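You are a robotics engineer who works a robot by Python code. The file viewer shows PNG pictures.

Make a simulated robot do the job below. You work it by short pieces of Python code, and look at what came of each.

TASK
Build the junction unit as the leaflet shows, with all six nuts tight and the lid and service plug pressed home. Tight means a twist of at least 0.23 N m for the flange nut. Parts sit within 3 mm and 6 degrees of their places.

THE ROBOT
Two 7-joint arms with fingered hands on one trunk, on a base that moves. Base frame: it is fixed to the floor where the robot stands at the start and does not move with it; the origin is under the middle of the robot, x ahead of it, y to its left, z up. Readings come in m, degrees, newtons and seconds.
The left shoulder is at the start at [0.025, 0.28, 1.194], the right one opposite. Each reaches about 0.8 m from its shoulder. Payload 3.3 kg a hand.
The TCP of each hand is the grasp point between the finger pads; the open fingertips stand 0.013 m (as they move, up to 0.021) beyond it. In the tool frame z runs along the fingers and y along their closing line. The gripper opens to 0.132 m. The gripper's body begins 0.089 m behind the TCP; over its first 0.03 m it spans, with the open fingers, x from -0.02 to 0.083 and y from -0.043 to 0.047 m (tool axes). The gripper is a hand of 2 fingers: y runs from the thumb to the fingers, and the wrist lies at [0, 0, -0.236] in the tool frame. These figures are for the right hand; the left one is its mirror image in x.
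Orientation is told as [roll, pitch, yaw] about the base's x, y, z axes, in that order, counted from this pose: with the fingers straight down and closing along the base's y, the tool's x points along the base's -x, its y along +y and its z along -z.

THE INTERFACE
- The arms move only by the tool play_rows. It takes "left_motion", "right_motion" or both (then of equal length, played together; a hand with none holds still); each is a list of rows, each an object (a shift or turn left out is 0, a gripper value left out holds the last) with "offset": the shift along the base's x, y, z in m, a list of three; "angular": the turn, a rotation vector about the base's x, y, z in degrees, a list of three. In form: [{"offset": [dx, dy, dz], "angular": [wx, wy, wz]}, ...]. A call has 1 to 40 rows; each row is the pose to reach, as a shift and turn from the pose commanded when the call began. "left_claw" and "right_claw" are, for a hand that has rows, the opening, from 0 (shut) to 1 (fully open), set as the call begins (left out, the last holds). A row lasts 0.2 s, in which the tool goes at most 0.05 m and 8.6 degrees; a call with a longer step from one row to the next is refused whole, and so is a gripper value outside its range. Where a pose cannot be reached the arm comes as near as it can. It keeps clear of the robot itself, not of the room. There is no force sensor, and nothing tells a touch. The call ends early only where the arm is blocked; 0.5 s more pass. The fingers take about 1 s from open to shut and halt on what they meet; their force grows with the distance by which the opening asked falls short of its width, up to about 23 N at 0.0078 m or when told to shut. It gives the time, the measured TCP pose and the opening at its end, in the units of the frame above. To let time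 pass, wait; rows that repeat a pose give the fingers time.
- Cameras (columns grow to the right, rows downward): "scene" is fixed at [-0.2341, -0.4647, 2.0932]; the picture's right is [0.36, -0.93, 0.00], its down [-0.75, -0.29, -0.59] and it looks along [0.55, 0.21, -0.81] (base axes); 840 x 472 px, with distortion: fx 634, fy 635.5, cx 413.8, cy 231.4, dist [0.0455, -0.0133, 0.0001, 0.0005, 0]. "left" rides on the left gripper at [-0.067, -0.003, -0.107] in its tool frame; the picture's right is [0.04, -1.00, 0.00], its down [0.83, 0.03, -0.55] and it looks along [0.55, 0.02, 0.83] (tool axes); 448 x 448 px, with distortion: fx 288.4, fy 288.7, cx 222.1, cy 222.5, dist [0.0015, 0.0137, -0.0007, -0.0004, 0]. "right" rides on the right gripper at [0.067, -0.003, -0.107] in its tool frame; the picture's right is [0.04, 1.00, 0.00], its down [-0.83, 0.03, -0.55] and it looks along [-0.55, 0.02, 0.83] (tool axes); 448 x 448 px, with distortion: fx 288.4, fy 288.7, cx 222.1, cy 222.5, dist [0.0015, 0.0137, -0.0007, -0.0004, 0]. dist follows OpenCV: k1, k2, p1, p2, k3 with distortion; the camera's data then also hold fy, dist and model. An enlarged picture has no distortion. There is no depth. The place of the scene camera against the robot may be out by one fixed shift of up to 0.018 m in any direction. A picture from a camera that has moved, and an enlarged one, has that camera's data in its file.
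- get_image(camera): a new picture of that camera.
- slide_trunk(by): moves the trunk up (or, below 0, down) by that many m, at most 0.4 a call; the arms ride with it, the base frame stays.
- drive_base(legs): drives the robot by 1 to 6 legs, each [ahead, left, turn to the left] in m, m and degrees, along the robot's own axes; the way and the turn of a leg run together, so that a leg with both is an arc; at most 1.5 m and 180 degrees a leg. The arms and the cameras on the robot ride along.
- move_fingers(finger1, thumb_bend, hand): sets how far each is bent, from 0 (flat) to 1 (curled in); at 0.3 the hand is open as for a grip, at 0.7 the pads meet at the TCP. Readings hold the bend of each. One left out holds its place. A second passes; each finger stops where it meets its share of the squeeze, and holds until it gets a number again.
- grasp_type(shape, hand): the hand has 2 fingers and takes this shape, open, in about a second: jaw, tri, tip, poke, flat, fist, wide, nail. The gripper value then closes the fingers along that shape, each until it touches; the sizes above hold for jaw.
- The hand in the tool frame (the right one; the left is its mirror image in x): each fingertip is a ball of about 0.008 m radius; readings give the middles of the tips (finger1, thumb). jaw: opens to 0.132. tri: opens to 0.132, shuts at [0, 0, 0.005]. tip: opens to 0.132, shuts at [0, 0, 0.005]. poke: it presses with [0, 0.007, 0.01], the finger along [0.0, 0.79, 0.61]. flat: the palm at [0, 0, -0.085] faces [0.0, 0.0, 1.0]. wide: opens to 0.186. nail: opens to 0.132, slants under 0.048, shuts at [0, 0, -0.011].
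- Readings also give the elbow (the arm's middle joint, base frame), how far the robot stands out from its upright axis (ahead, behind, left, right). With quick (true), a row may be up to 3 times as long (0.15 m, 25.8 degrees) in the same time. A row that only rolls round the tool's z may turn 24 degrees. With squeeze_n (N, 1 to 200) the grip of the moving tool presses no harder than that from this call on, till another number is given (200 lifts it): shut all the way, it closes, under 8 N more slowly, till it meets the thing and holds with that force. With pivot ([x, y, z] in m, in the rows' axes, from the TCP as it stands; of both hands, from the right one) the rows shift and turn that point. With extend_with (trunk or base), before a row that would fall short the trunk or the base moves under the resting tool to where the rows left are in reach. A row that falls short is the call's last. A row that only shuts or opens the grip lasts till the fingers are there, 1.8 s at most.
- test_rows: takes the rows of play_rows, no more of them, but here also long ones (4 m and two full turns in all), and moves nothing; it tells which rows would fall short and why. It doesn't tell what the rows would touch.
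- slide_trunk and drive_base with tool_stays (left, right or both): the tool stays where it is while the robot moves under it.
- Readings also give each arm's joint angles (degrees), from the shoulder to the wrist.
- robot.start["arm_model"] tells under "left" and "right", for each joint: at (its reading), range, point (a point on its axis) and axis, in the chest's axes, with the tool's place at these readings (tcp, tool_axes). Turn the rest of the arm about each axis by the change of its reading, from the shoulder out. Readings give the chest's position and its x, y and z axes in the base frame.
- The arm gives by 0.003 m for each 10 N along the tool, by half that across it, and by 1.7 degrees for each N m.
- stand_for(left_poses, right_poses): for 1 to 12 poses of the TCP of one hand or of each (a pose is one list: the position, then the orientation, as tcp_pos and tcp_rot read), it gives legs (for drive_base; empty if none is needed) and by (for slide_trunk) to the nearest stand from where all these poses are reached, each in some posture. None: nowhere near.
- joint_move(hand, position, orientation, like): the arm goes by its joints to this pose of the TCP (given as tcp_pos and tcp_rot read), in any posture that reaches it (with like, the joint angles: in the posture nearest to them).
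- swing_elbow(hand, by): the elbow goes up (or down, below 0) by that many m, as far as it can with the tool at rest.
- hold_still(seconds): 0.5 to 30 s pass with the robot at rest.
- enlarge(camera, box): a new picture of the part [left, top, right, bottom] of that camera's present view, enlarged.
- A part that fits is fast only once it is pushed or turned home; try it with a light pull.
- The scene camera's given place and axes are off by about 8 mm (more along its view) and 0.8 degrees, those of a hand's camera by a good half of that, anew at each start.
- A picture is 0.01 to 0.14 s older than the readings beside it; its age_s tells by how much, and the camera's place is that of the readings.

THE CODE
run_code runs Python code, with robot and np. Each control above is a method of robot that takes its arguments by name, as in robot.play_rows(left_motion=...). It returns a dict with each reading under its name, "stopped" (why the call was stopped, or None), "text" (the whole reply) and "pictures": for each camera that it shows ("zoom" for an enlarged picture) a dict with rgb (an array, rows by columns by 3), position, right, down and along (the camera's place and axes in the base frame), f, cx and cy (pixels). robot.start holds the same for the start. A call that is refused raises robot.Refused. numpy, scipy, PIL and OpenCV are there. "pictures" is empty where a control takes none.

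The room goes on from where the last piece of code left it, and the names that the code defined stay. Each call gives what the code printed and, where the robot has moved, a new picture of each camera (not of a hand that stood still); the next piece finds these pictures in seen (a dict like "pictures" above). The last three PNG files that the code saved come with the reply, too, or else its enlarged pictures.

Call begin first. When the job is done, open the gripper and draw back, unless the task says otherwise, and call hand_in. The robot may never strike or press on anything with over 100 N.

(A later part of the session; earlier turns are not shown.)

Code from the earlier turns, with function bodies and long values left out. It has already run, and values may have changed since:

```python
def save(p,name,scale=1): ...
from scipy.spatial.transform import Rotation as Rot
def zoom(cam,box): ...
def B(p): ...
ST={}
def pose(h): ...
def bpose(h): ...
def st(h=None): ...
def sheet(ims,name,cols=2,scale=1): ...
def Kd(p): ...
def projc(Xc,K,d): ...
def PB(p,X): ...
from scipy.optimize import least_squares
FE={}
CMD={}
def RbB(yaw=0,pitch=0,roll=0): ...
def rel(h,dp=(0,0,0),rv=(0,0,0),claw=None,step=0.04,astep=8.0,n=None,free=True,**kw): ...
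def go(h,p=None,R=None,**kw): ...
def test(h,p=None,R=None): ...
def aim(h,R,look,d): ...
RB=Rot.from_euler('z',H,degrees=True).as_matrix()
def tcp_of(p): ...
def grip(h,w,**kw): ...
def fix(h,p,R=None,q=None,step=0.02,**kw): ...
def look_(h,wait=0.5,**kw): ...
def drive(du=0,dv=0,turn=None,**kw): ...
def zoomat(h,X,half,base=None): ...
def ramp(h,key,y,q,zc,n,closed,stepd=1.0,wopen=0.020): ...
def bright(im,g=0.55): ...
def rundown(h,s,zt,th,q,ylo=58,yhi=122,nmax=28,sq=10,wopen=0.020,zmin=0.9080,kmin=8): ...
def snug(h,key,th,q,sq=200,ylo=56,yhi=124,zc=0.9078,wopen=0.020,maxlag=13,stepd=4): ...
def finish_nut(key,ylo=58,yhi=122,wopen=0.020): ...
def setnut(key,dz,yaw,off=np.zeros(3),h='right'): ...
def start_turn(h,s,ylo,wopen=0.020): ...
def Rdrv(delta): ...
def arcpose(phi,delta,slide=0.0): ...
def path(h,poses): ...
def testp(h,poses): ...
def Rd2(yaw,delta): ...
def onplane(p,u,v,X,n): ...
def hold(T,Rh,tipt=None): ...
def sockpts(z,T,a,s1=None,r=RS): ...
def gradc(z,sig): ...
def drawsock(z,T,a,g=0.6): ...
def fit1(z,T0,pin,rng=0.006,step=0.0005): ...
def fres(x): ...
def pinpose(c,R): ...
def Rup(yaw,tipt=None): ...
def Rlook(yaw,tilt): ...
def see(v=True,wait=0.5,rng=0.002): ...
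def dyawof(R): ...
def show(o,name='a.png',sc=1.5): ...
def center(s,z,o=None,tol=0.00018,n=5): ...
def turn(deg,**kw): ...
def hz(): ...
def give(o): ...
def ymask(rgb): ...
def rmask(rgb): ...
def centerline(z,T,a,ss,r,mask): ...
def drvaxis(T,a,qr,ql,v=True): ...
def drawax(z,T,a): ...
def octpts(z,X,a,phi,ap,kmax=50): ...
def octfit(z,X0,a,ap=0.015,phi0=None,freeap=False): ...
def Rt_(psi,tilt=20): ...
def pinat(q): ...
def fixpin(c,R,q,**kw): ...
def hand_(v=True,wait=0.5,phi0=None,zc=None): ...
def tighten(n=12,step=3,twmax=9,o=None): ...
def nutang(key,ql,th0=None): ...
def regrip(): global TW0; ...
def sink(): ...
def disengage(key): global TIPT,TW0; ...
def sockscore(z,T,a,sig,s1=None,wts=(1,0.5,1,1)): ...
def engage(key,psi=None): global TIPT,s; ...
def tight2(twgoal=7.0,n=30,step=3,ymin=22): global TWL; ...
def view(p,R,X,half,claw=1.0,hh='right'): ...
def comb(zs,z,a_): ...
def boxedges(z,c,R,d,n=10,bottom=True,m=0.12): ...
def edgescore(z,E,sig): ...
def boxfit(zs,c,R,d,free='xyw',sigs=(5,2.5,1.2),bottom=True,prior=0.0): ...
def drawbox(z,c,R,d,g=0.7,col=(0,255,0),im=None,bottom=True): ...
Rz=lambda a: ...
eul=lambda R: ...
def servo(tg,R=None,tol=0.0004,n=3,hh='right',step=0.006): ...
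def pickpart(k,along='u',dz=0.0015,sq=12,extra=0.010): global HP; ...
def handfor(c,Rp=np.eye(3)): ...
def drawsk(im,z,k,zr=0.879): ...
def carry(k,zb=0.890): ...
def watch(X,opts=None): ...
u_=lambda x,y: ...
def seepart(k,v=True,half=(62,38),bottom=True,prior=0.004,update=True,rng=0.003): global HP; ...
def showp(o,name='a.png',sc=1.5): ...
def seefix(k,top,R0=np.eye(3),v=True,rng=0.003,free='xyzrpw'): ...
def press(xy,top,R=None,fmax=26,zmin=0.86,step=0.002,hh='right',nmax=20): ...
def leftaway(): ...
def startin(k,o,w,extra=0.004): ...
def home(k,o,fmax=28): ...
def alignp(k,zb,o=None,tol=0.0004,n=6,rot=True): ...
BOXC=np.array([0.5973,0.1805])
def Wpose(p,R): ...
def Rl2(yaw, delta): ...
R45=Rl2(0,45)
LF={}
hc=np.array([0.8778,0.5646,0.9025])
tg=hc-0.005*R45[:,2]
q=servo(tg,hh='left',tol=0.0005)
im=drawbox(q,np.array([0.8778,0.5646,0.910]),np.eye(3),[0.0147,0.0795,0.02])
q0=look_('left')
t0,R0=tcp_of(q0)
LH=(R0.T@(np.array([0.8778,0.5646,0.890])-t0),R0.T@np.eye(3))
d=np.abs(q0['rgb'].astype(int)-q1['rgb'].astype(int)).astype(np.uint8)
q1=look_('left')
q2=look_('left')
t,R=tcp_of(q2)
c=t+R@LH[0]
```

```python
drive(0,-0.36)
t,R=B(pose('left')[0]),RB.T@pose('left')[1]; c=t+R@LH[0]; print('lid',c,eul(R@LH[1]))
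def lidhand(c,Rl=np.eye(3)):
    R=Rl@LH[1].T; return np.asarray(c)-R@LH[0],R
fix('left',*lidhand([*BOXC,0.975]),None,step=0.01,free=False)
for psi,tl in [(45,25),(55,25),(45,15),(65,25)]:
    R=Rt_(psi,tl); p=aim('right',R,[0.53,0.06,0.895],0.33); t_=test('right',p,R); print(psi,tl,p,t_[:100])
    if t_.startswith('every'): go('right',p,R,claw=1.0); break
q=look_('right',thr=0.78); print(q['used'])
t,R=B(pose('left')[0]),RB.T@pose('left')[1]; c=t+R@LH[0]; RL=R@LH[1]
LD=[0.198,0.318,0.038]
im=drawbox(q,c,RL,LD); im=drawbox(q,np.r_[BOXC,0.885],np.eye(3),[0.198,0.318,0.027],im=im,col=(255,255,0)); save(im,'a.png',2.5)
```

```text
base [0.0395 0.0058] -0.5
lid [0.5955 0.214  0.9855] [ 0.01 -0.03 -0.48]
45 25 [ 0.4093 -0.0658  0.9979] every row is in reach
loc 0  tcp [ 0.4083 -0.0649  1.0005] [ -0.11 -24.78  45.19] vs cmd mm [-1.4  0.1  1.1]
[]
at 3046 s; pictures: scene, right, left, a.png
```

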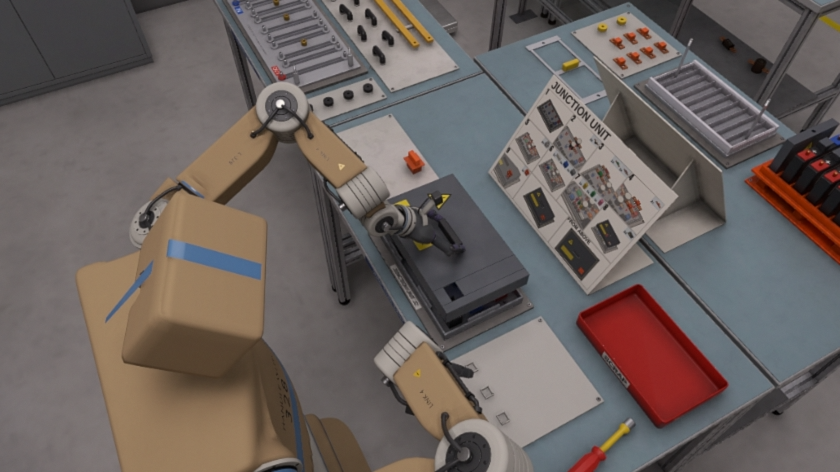

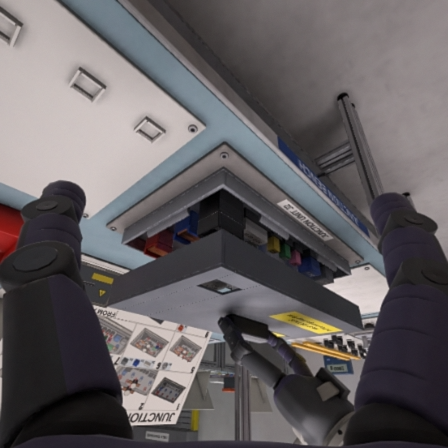

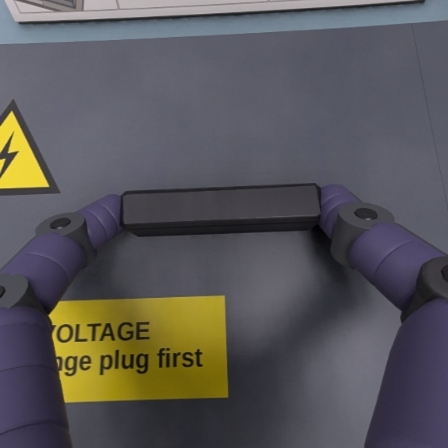

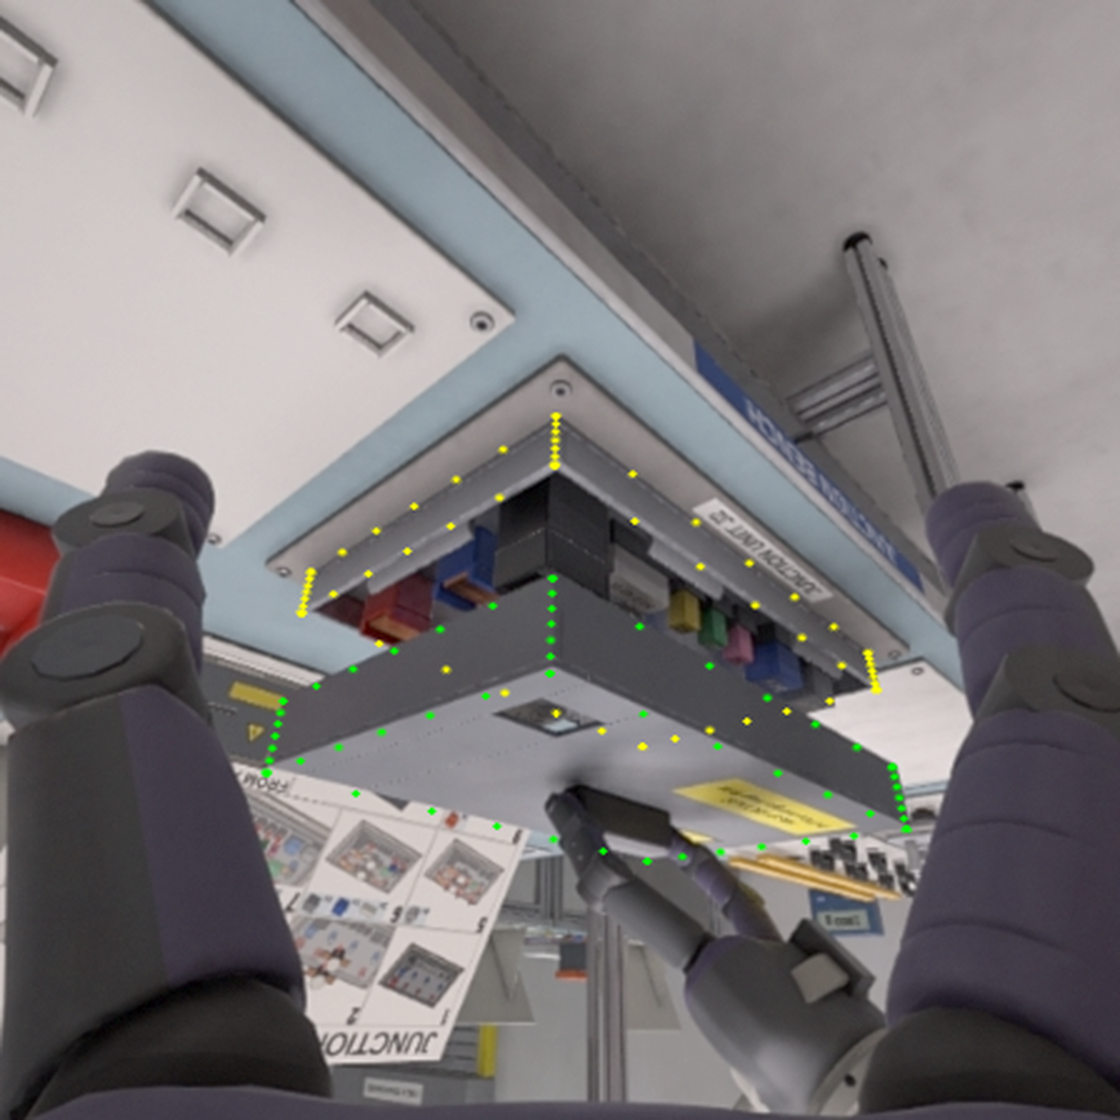

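```python
fix('left',*lidhand([*BOXC,0.900+0.038]),None,step=0.008,free=False)
BD=[0.198,0.318,0.026]
def seelid(top=None,name='a.png',v=True):
    q=look_('right',verbose=False,feats={}); t,R=B(pose('left')[0]),RB.T@pose('left')[1]; c=t+R@LH[0]; RL=R@LH[1]
    if top is not None: c=np.r_[BOXC,top]; RL=np.eye(3)
    zs=[zoomat('right',[0.4984,0.0215,0.895],45,q),zoomat('right',[0.69,0.0215,0.895],38,q),zoomat('right',[0.4984,0.33,0.895],38,q)]
    return q,zs,c,RL
q,zs,c,RL=seelid()
sheet([np.rot90(bright(z['rgb'],0.6),2) for z in zs],'a.png',3)
cb,Rb,_,scv=boxfit(zs+[q],np.r_[BOXC,0.885],np.eye(3),BD,'xyzw',sigs=(5,3,1.5)); print('box',cb,eul(Rb),scv)
cl,Rl_,_,scv=boxfit(zs+[q],c,RL,LD,'xyzrpw',sigs=(5,3,1.5),prior=0.002); print('lid',cl,eul(Rl_),scv,'from reading',c,eul(RL))
```

```text
box [0.5952 0.1792 0.8852] [0.   0.   0.12] 0.8481406776961007
lid [0.5952 0.1772 0.9369] [-0.05  0.95  0.74] 1.05048437964912 from reading [0.5959 0.1785 0.939 ] [-0.06  0.07 -0.05]
at 3048 s; pictures: scene, left, a.png
```

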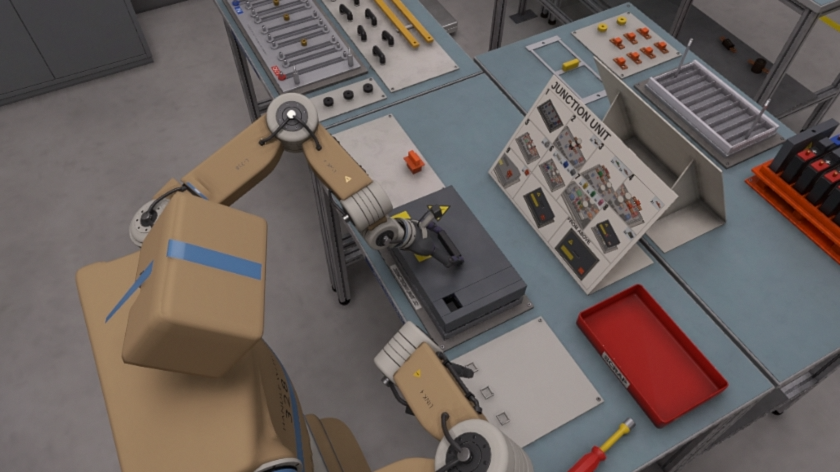

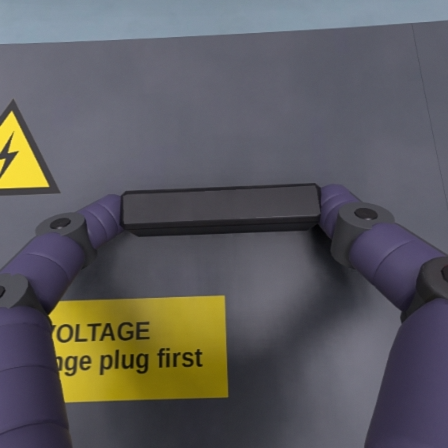

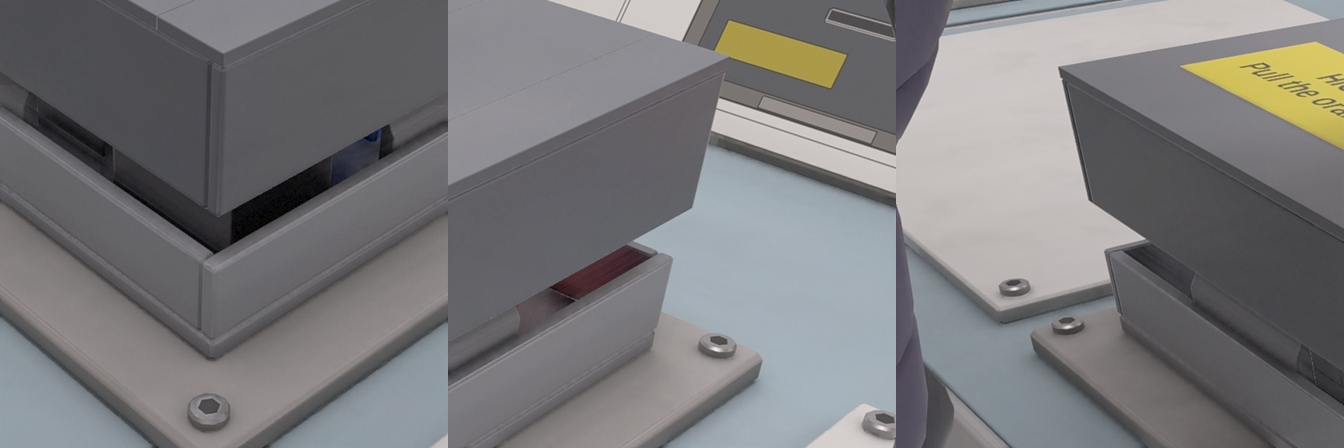

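```python
SG=[(-1,-1),(1,-1),(-1,1)]
def solvelid(zs,pts,c0):
    C0,R0=zs[0]['C'],zs[0]['Rc']
    def f(x):
        C=C0+x[:3]; Rc=Rot.from_rotvec(x[3:6]).as_matrix()@R0; c=c0+x[6:9]; RL=Rot.from_rotvec(x[9:12]).as_matrix(); o=[]
        for z,sg,P in zip(zs,SG,pts):
            K,d=Kd(z); e=np.array([sg[0]*0.099,sg[1]*0.159,0])
            X=[c+RL@e,c+RL@(e-[0,0,0.038+x[12]]),np.r_[BOXC,0.885]+e,np.r_[BOXC,0.8595+x[13]]+e]
            for X_,p in zip(X,P):
                if p is not None: o+=list((projc((X_-C)@Rc,K,d)-(447-np.array(p)))/1.2)
        return np.r_[o,x[:3]/0.002,x[3:6]/0.003,x[12]/0.001,x[13]/0.002]
    r=least_squares(f,np.zeros(14),x_scale=0.001); x=r.x
    print('lid - box mm',((c0+x[6:9]-np.r_[BOXC,0.923])*1000).round(2),'rot',np.degrees(x[9:12]).round(2),'dH',(x[12:]*1000).round(2),'cam',(x[:3]*1000).round(1),'maxres',np.abs(r.fun).max().round(1))
    return c0+x[6:9],np.degrees(x[9:12])
cl,rv=solvelid(zs,[[(224,56),(220,216),(213,263),(213,358)],[(280,57),(245,208),(224,256),(205,346)],[(163,67),(193,200),(209,250),(227,331)]],c)
```

```text
lid - box mm [-2.17 -3.32 14.39] rot [0.22 0.17 0.04] dH [-1.02  0.13] cam [ 1.8 -0.2 -1.8] maxres 1.4
at 3048 s; pictures: none, as the robot has not moved
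```

```python
rel('left',[0.0021,0.0032,-0.004],[-0.15,-0.1,0],free=False,step=0.003)
q,zs,c,RL=seelid()
sheet([np.rot90(bright(z['rgb'],0.6),2) for z in zs],'a.png',3); print(c,eul(RL))
```

```text
[0.5981 0.1814 0.9348] [-0.19 -0.23  0.01]
at 3050 s; pictures: scene, left, a.png
```

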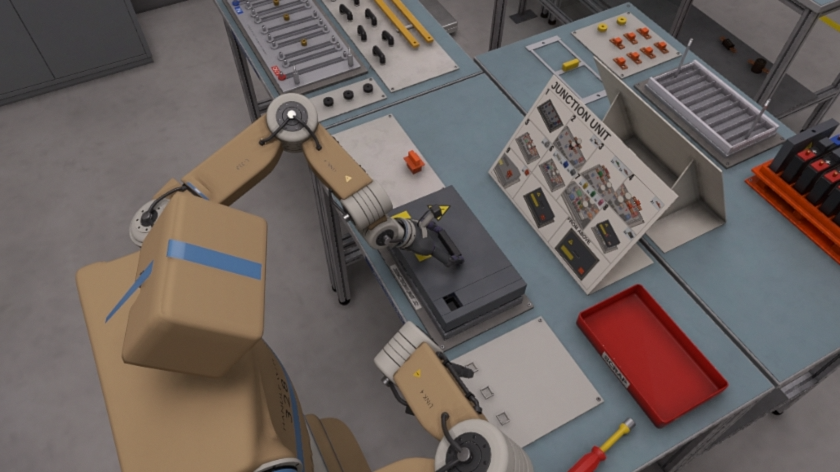

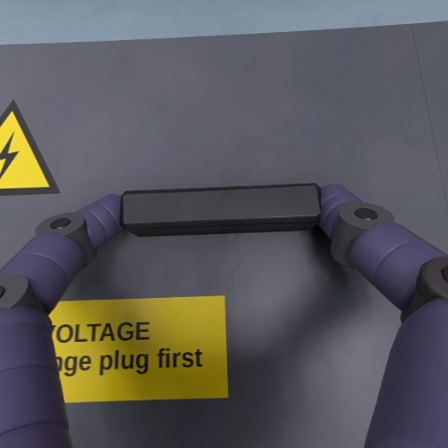

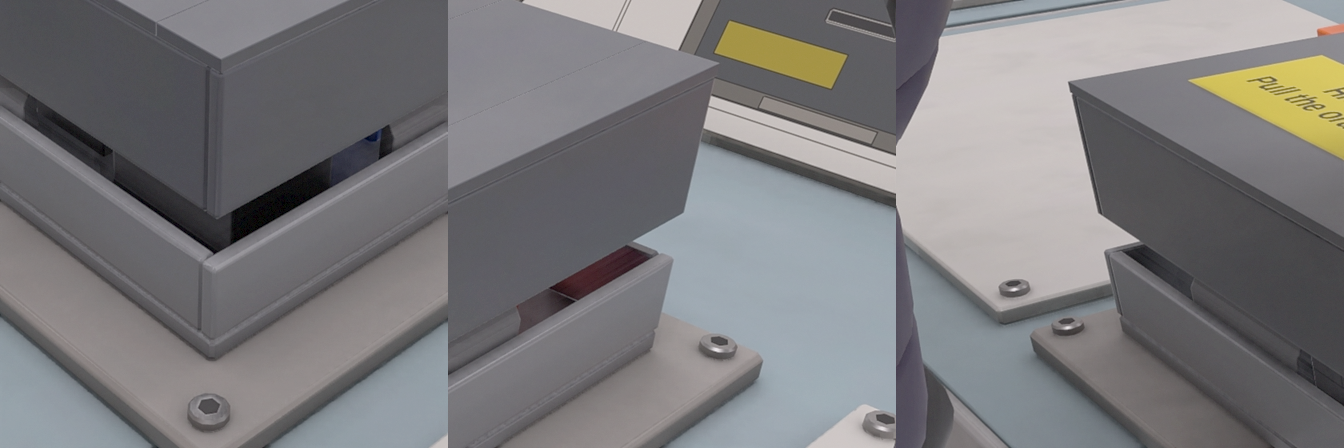

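```python
cl,rv=solvelid(zs,[[(222,60),(219,217),(213,263),(213,358)],[(272,64),(237,212),(224,256),(205,346)],[(173,81),(203,213),(209,250),(227,331)]],c)
save(np.rot90(bright(zs[0]['rgb'],0.6),2)[30:380,130:300],'a.png',3)
```

```text
lid - box mm [ 0.48 -0.34 10.37] rot [-0.12  0.1  -0.01] dH [-1.    0.11] cam [ 1.8 -0.1 -1.4] maxres 1.3
at 3050 s; pictures: a.png
```

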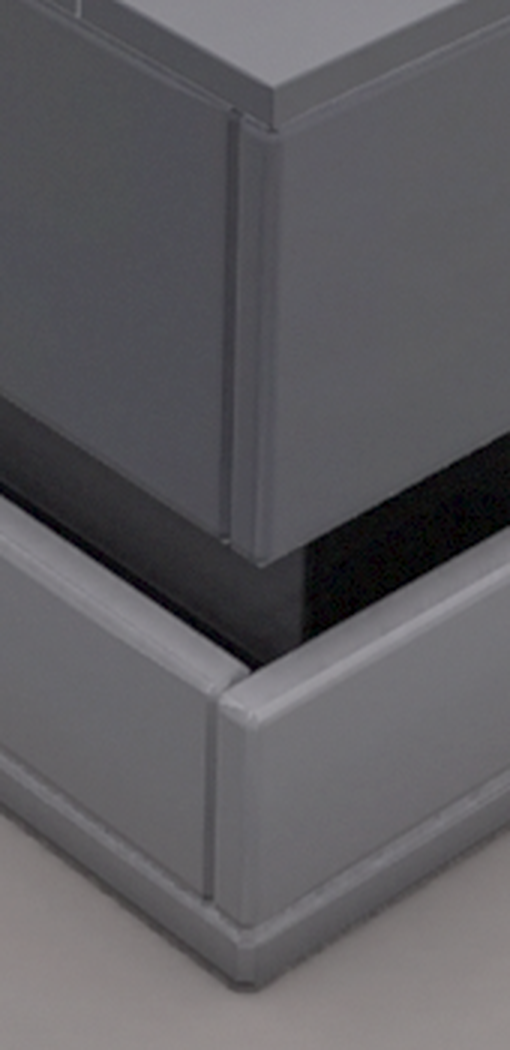

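```python
rel('left',[-0.0004,0.0003,-0.002],free=False)
off=bpose('left')[0]-CMD['left']['p']; ims=[]
for i in range(5):
    rel('left',[0,0,-0.0022],free=False); q,zs,c,RL=seelid(); d=bpose('left')[0]-CMD['left']['p']-off
    print(i,'lid top by reading',c.round(4),'give mm',(d*1000).round(1),eul(RL),ST['left_opening']); ims.append([np.rot90(bright(z['rgb'],0.6),2) for z in zs])
    if d[2]>0.0025: break
sheet(ims[0]+ims[-1],'a.png',3)
```

```text
0 lid top by reading [0.5987 0.1821 0.931 ] give mm [ 0.7  0.3 -0.3] [-0.19 -0.23  0.01] 0.0724
1 lid top by reading [0.5985 0.1835 0.9286] give mm [ 0.5  1.7 -0.5] [-0.34 -0.23 -0.04] 0.0724
2 lid top by reading [0.5984 0.182  0.9272] give mm [0.4 0.2 0.3] [-0.34 -0.23  0.06] 0.0724
3 lid top by reading [0.598  0.1806 0.9241] give mm [-0.  -1.2 -0.6] [-0.19 -0.33  0.01] 0.0724
4 lid top by reading [0.5978 0.181  0.9227] give mm [-0.2 -0.8  0.2] [-0.05 -0.43  0.05] 0.0725
at 3056 s; pictures: scene, left, a.png
```

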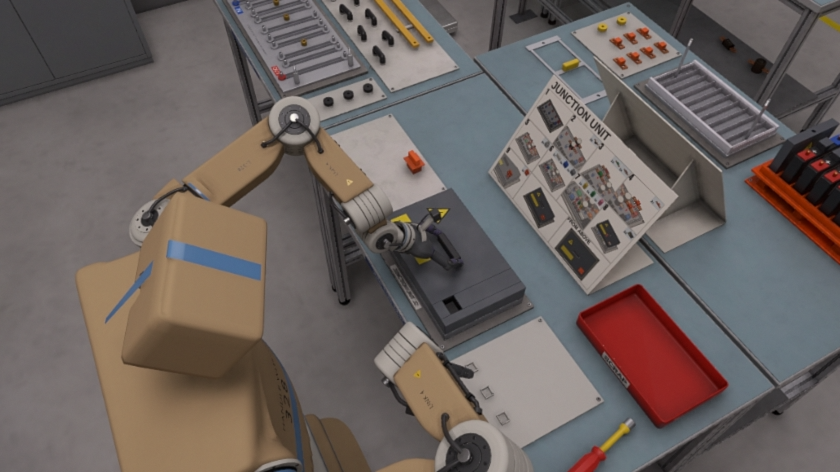

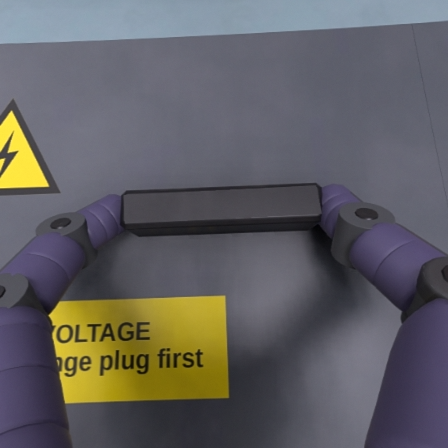

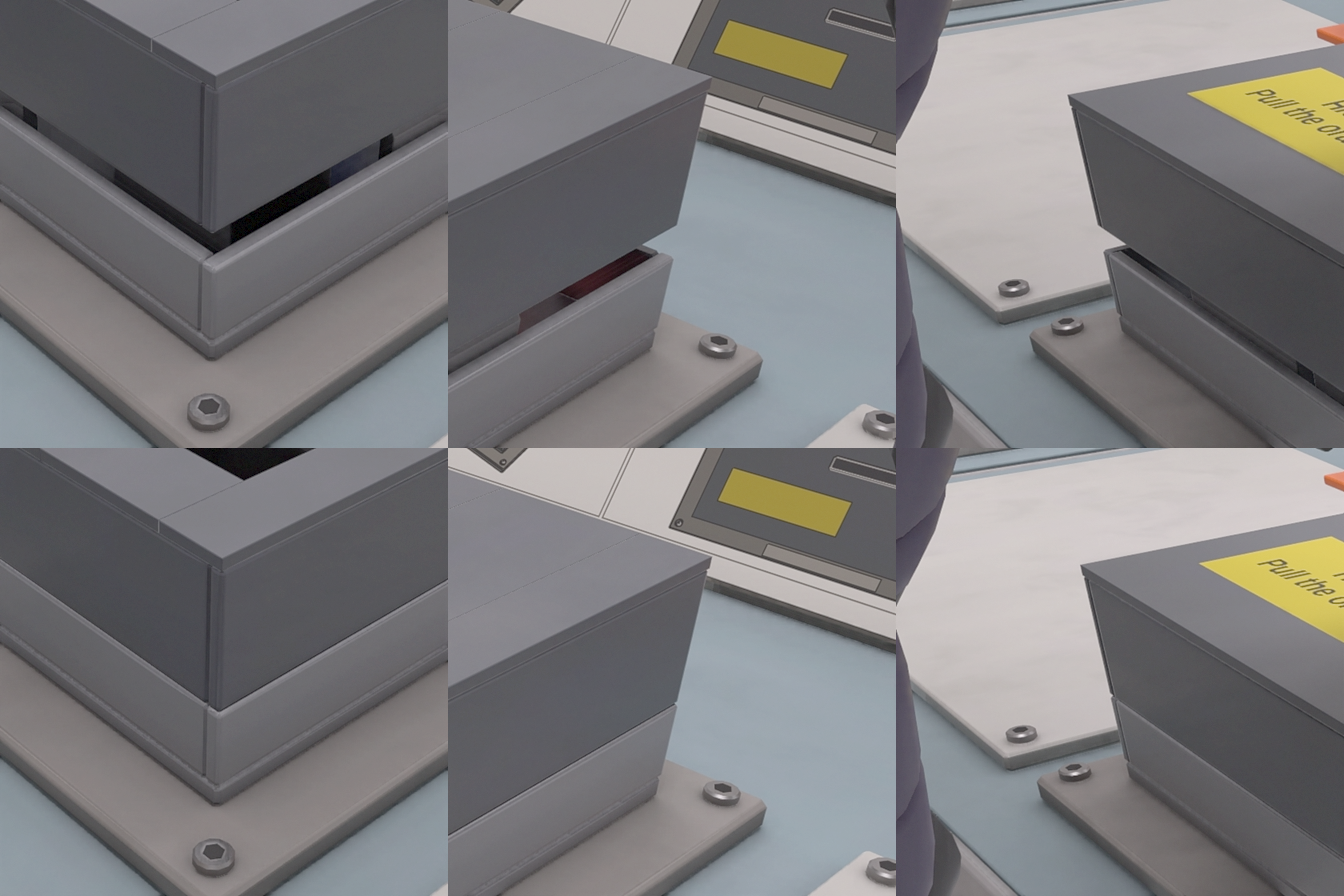

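```python
def lidimg():
    q=look_('right',verbose=False,feats={},wait=0); return [np.rot90(bright(zoom('right',b)['rgb'],0.6),2) for b in LB]
q=look_('right',verbose=False,feats={}); LB=[]
for X in ([0.4984,0.0215,0.895],[0.69,0.0215,0.895],[0.4984,0.33,0.895]):
    x,y=PB(q,X); LB.append([x-38,y-38,x+38,y+38])
A=lidimg()
for i in range(4):
    rel('left',[0,0,-0.002],free=False); d=bpose('left')[0]-CMD['left']['p']-off
    print(i,bpose('left')[0].round(4),'give mm',(d*1000).round(1),ST['left_opening'])
    if d[2]>0.007: break
Bm=lidimg()
sheet(A+Bm+[np.clip(np.abs(a.astype(int)-b)*4,0,255).astype(np.uint8) for a,b in zip(A,Bm)],'a.png',3)
```

```text
0 [0.5943 0.1816 0.9372] give mm [-0.1 -0.9  1.9] 0.0724
1 [0.5943 0.1816 0.937 ] give mm [-0.1 -0.9  3.7] 0.0724
2 [0.5947 0.1813 0.9378] give mm [ 0.3 -1.2  6.5] 0.0723
3 [0.5948 0.1812 0.9376] give mm [ 0.4 -1.2  8.3] 0.0721
at 3058 s; pictures: scene, a.png
```

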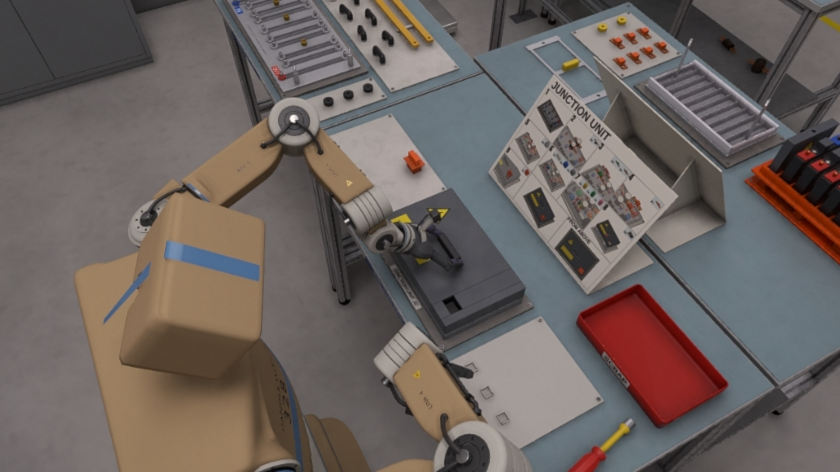

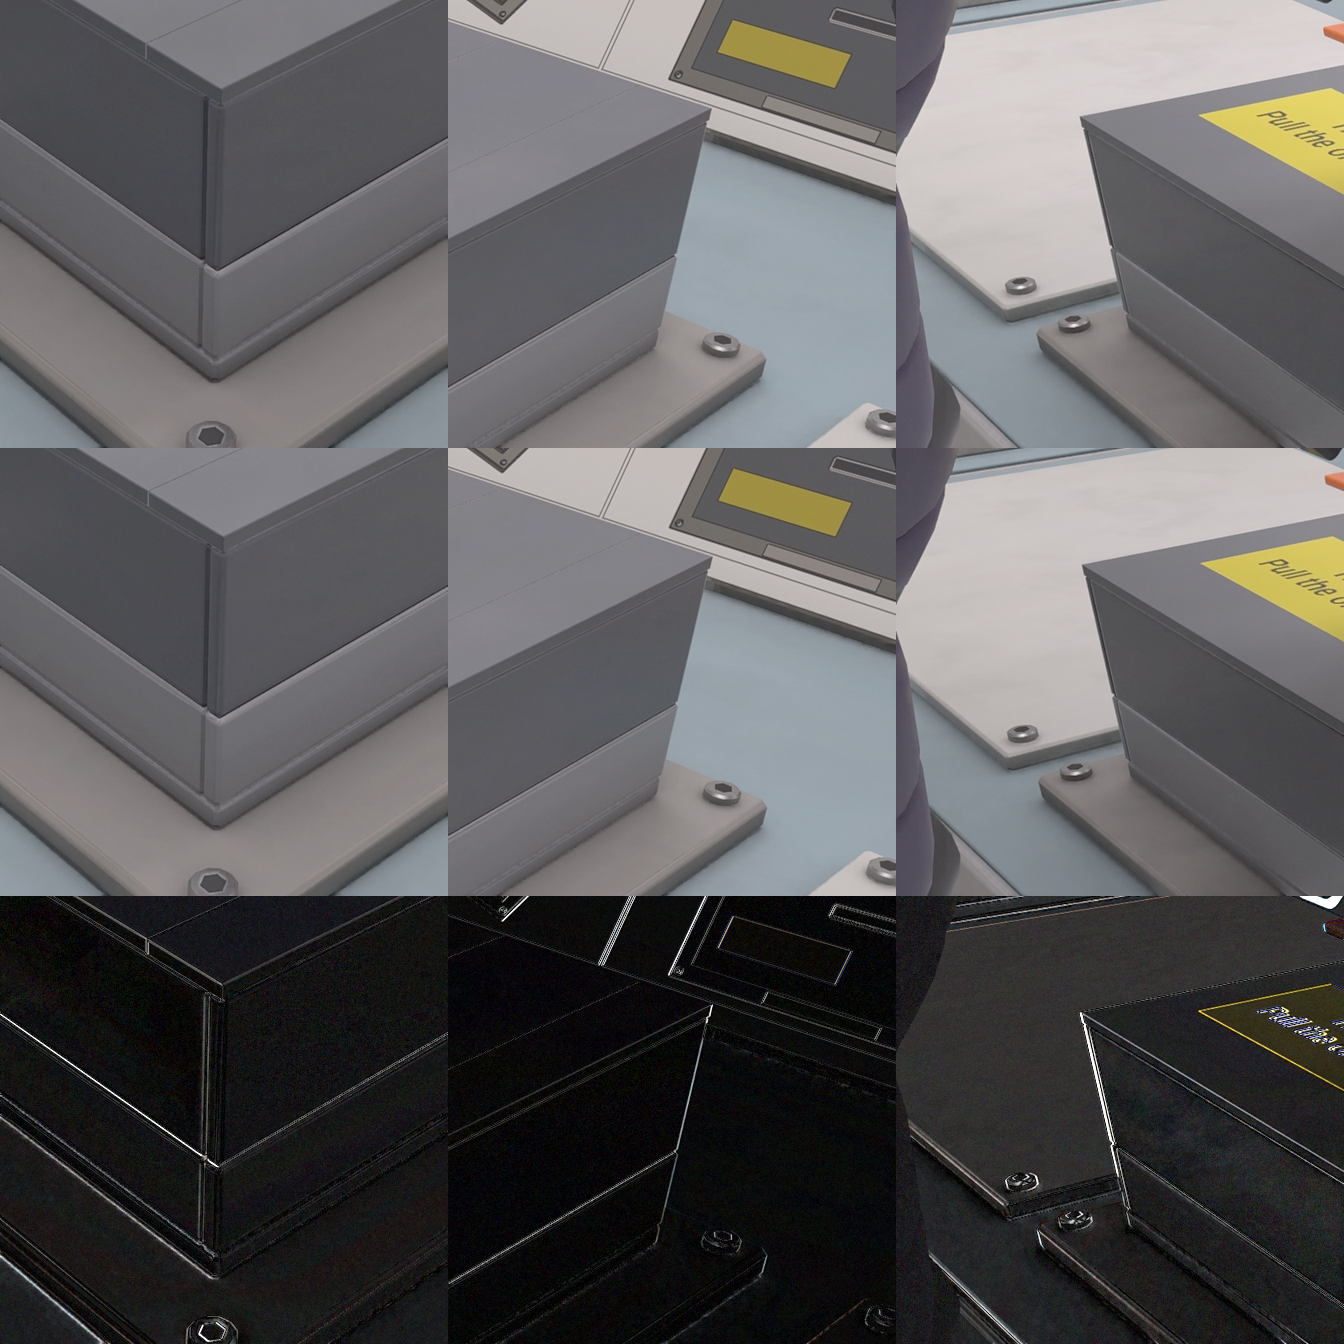

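```python
rel('left',[0,0,0.008],free=False,step=0.003); A=lidimg(); print(bpose('left')[0].round(4),((bpose('left')[0]-CMD['left']['p']-off)*1000).round(1))
rel('left',[0,0,0.002],free=False); Bm=lidimg(); print(bpose('left')[0].round(4),((bpose('left')[0]-CMD['left']['p']-off)*1000).round(1))
sheet(A+Bm,'a.png',3)
```

```text
[0.5938 0.1824 0.9392] [-0.6 -0.1  1.9]
[0.5938 0.1824 0.9394] [-0.6 -0.   0.1]
at 3059 s; pictures: scene, a.png
```

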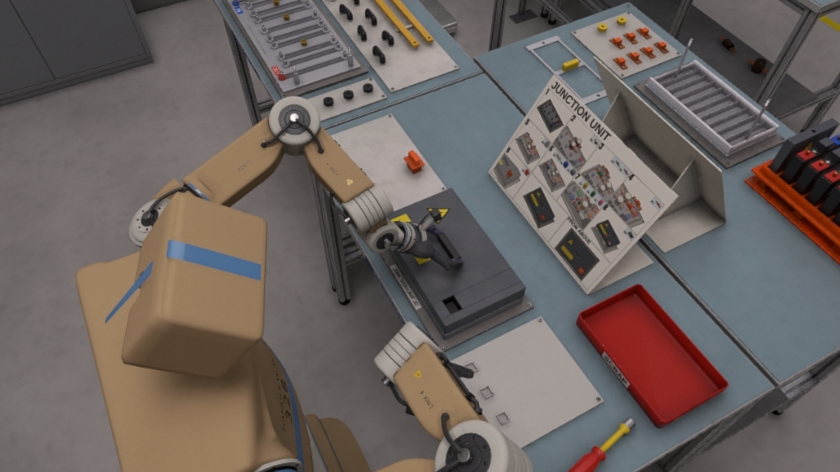

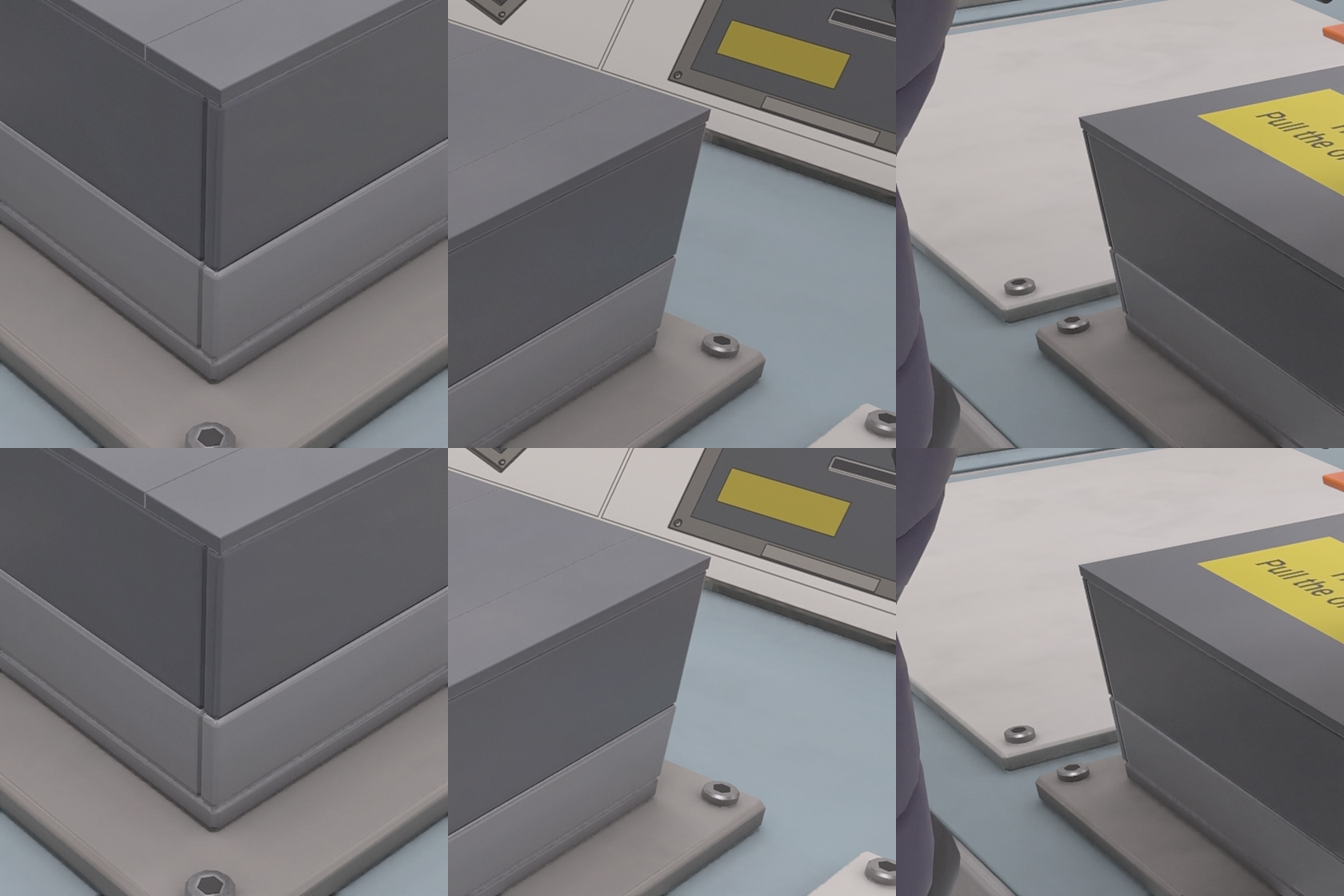

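```python
rel('left',[0,0,0.002],free=False); Bm=lidimg(); print(bpose('left')[0].round(4),((bpose('left')[0]-CMD['left']['p']-off)*1000).round(1))
sheet(A+Bm,'a.png',3)
```

```text
[0.5935 0.1825 0.9397] [-0.8  0.1 -1.6]
at 3060 s; pictures: scene, a.png
```

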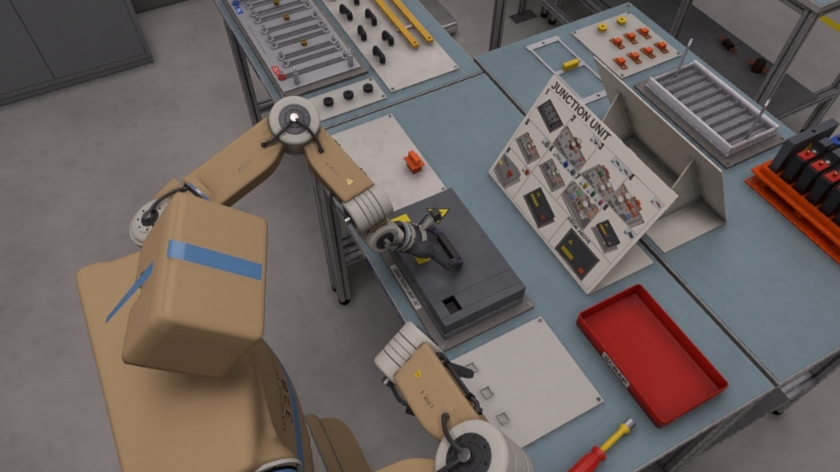

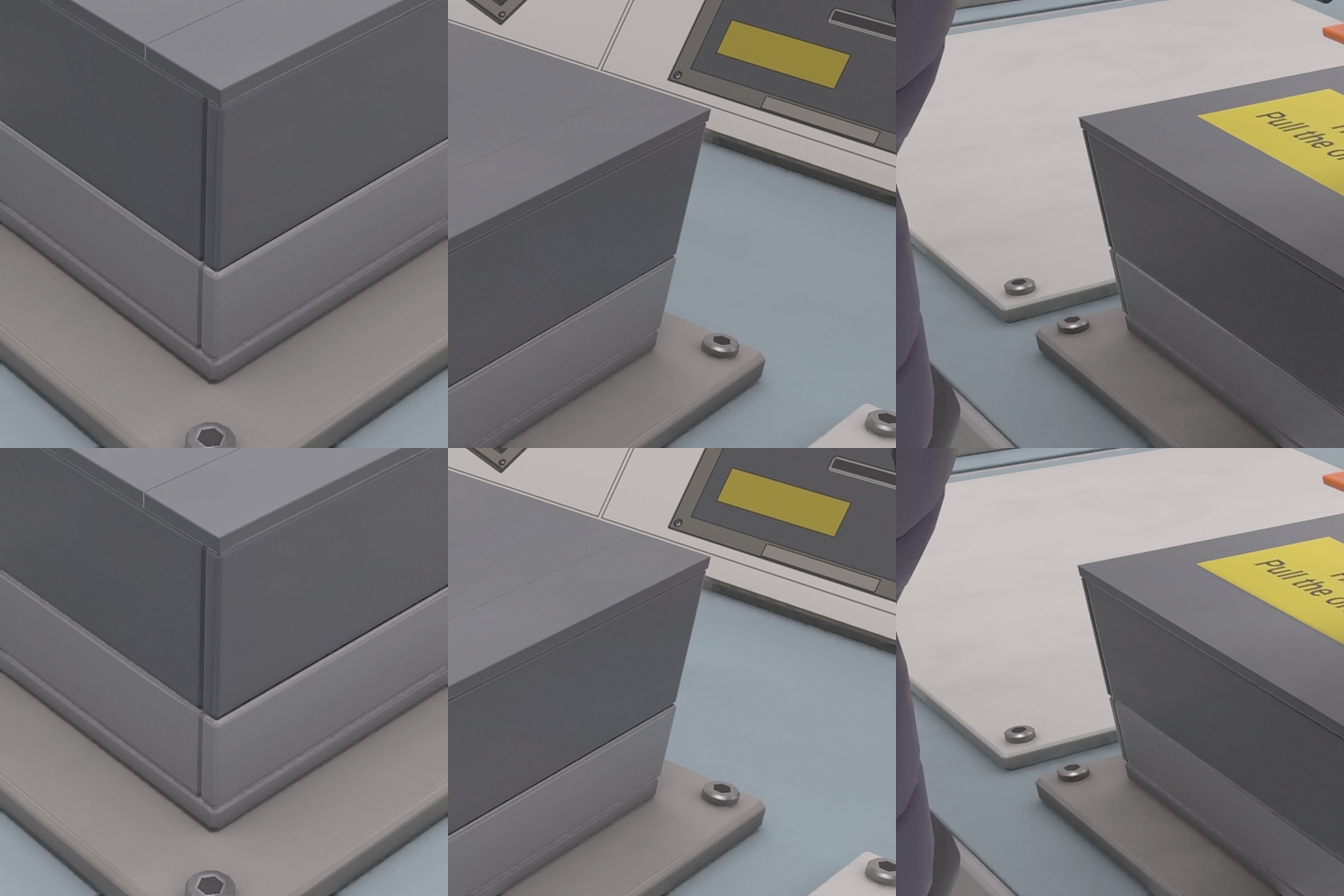

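```python
rel('left',[0,0,-0.0105],free=False,step=0.003); print(((bpose('left')[0]-CMD['left']['p']-off)*1000).round(1))
rel('left',[0,0,0.0072],free=False,step=0.003); print(((bpose('left')[0]-CMD['left']['p']-off)*1000).round(1))
grip('left',0.10); rel('left',[-0.02,0,0.05],step=0.012); Bm=lidimg(); sheet(Bm,'a.png',3)
go('left',[0.55,0.30,1.08],Rl2(0,58),claw=1.0)
q=look_('left',thr=0.78); st()
```

```text
[-0.4 -1.   6.6]
[-0.2 -0.1  0.6]
loc 0  tcp [0.5491 0.3007 1.0779] [ -0.06 -32.14  -0.14] vs cmd mm [-0.3  0.4 -1.7]
left B [0.5482 0.3013 1.0787] [ -0.1 -32.1  -0.1] open 0.1314 q [133.3, 41.0, -115.6, 108.6, -69.6, 0.6, -113.5] elb [0.2583 0.4562 1.3451]
right B [ 0.4091 -0.0643  0.9997] [ -0.2 -24.8  45.1] open 0.1319 q [124.2, 19.5, -107.2, 126.0, -55.4, -0.7, 62.7] elb [ 0.3093 -0.3454  1.3395]
 base [0.0394 0.0062] -0.5 chest z 1.1952 t 3066.1 stopped None
at 3066 s; pictures: scene, left, a.png
```

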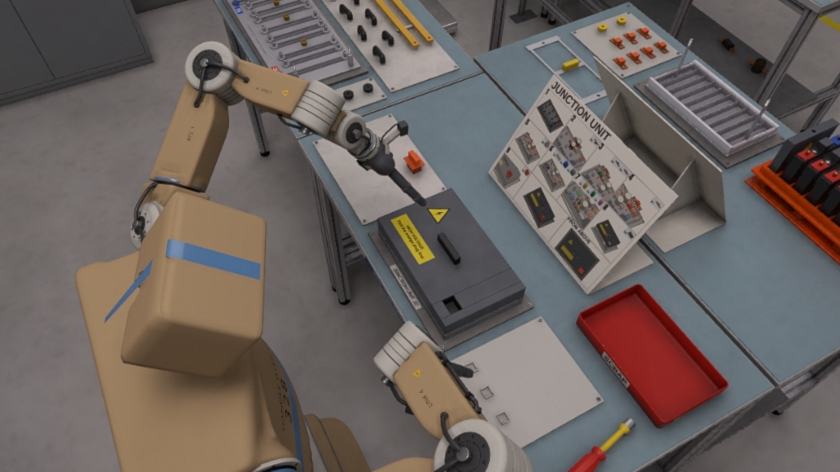

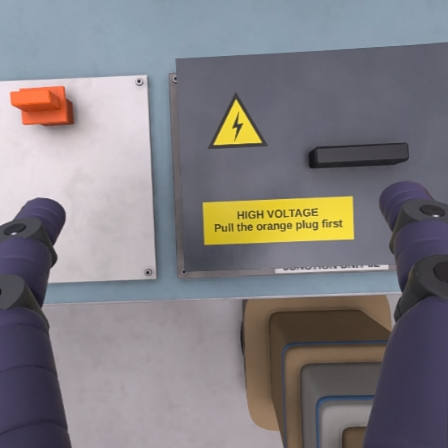

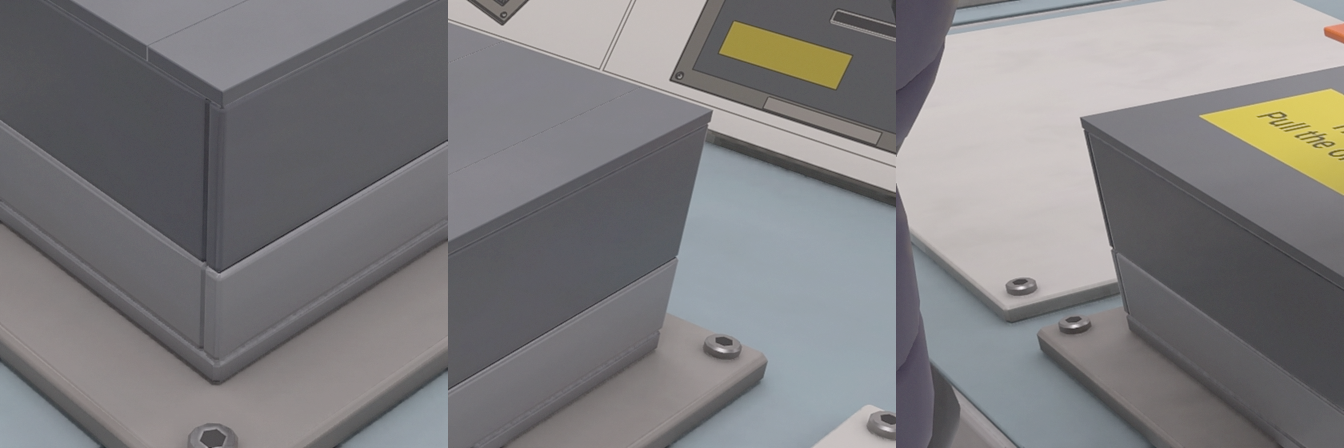

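```python
go('right',[0.40,-0.20,1.08],RbB(90))
drive(0,0.14); drive(0.11,0)
PL=np.array([0.685,0.487,0.89]); GV=[]
for R,d in [(Rl2(0,58),0.22),(Rlook(90,20),0.24),(Rlook(160,25),0.24),(RbB(90),0.2)]:
    p=aim('left',R,PL,d); t=test('left',p,R); print(p,t[:100])
    if t.startswith('every'):
        go('left',p+[0,0,0.03],R); go('left',p,R); q=look_('left',feats={}); GV.append((q,zoomat('left',PL,65,q)))
sheet([z for q,z in GV],'a.png',2,1.5)
```

```text
base [0.0456 0.1483] -0.1
base [0.1585 0.1482] -0.1
[0.6907 0.4856 0.9827] every row is in reach
loc 0  tcp [0.6912 0.4843 0.9825] [ -0.16 -32.03  -0.12] vs cmd mm [ 0.5 -1.5 -0. ]
[0.6868 0.5796 0.9544] left hand would fall short: row 11, 12, 13 (row 11: joint 3 at its end (1 is at the shoulder); short
[0.5936 0.5222 0.9461] every row is in reach
loc 0  tcp [0.5926 0.5231 0.9476] [  0.05  24.87 159.82] vs cmd mm [-0.7  0.8  1.3]
[0.686 0.53  0.949] every row is in reach
NOTE left hand out of reach, approached as far as the arm can : row 10 (row 10: joint 3 at its end (1 is at the shoulder); short by 0.004 m and 2.0 degrees)
loc 0  tcp [0.6854 0.5291 0.9459] [-0.1  -0.09 89.89] vs cmd mm [ 0.4 -0.8 -1.7]
at 3085 s; pictures: scene, right, left, a.png
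```

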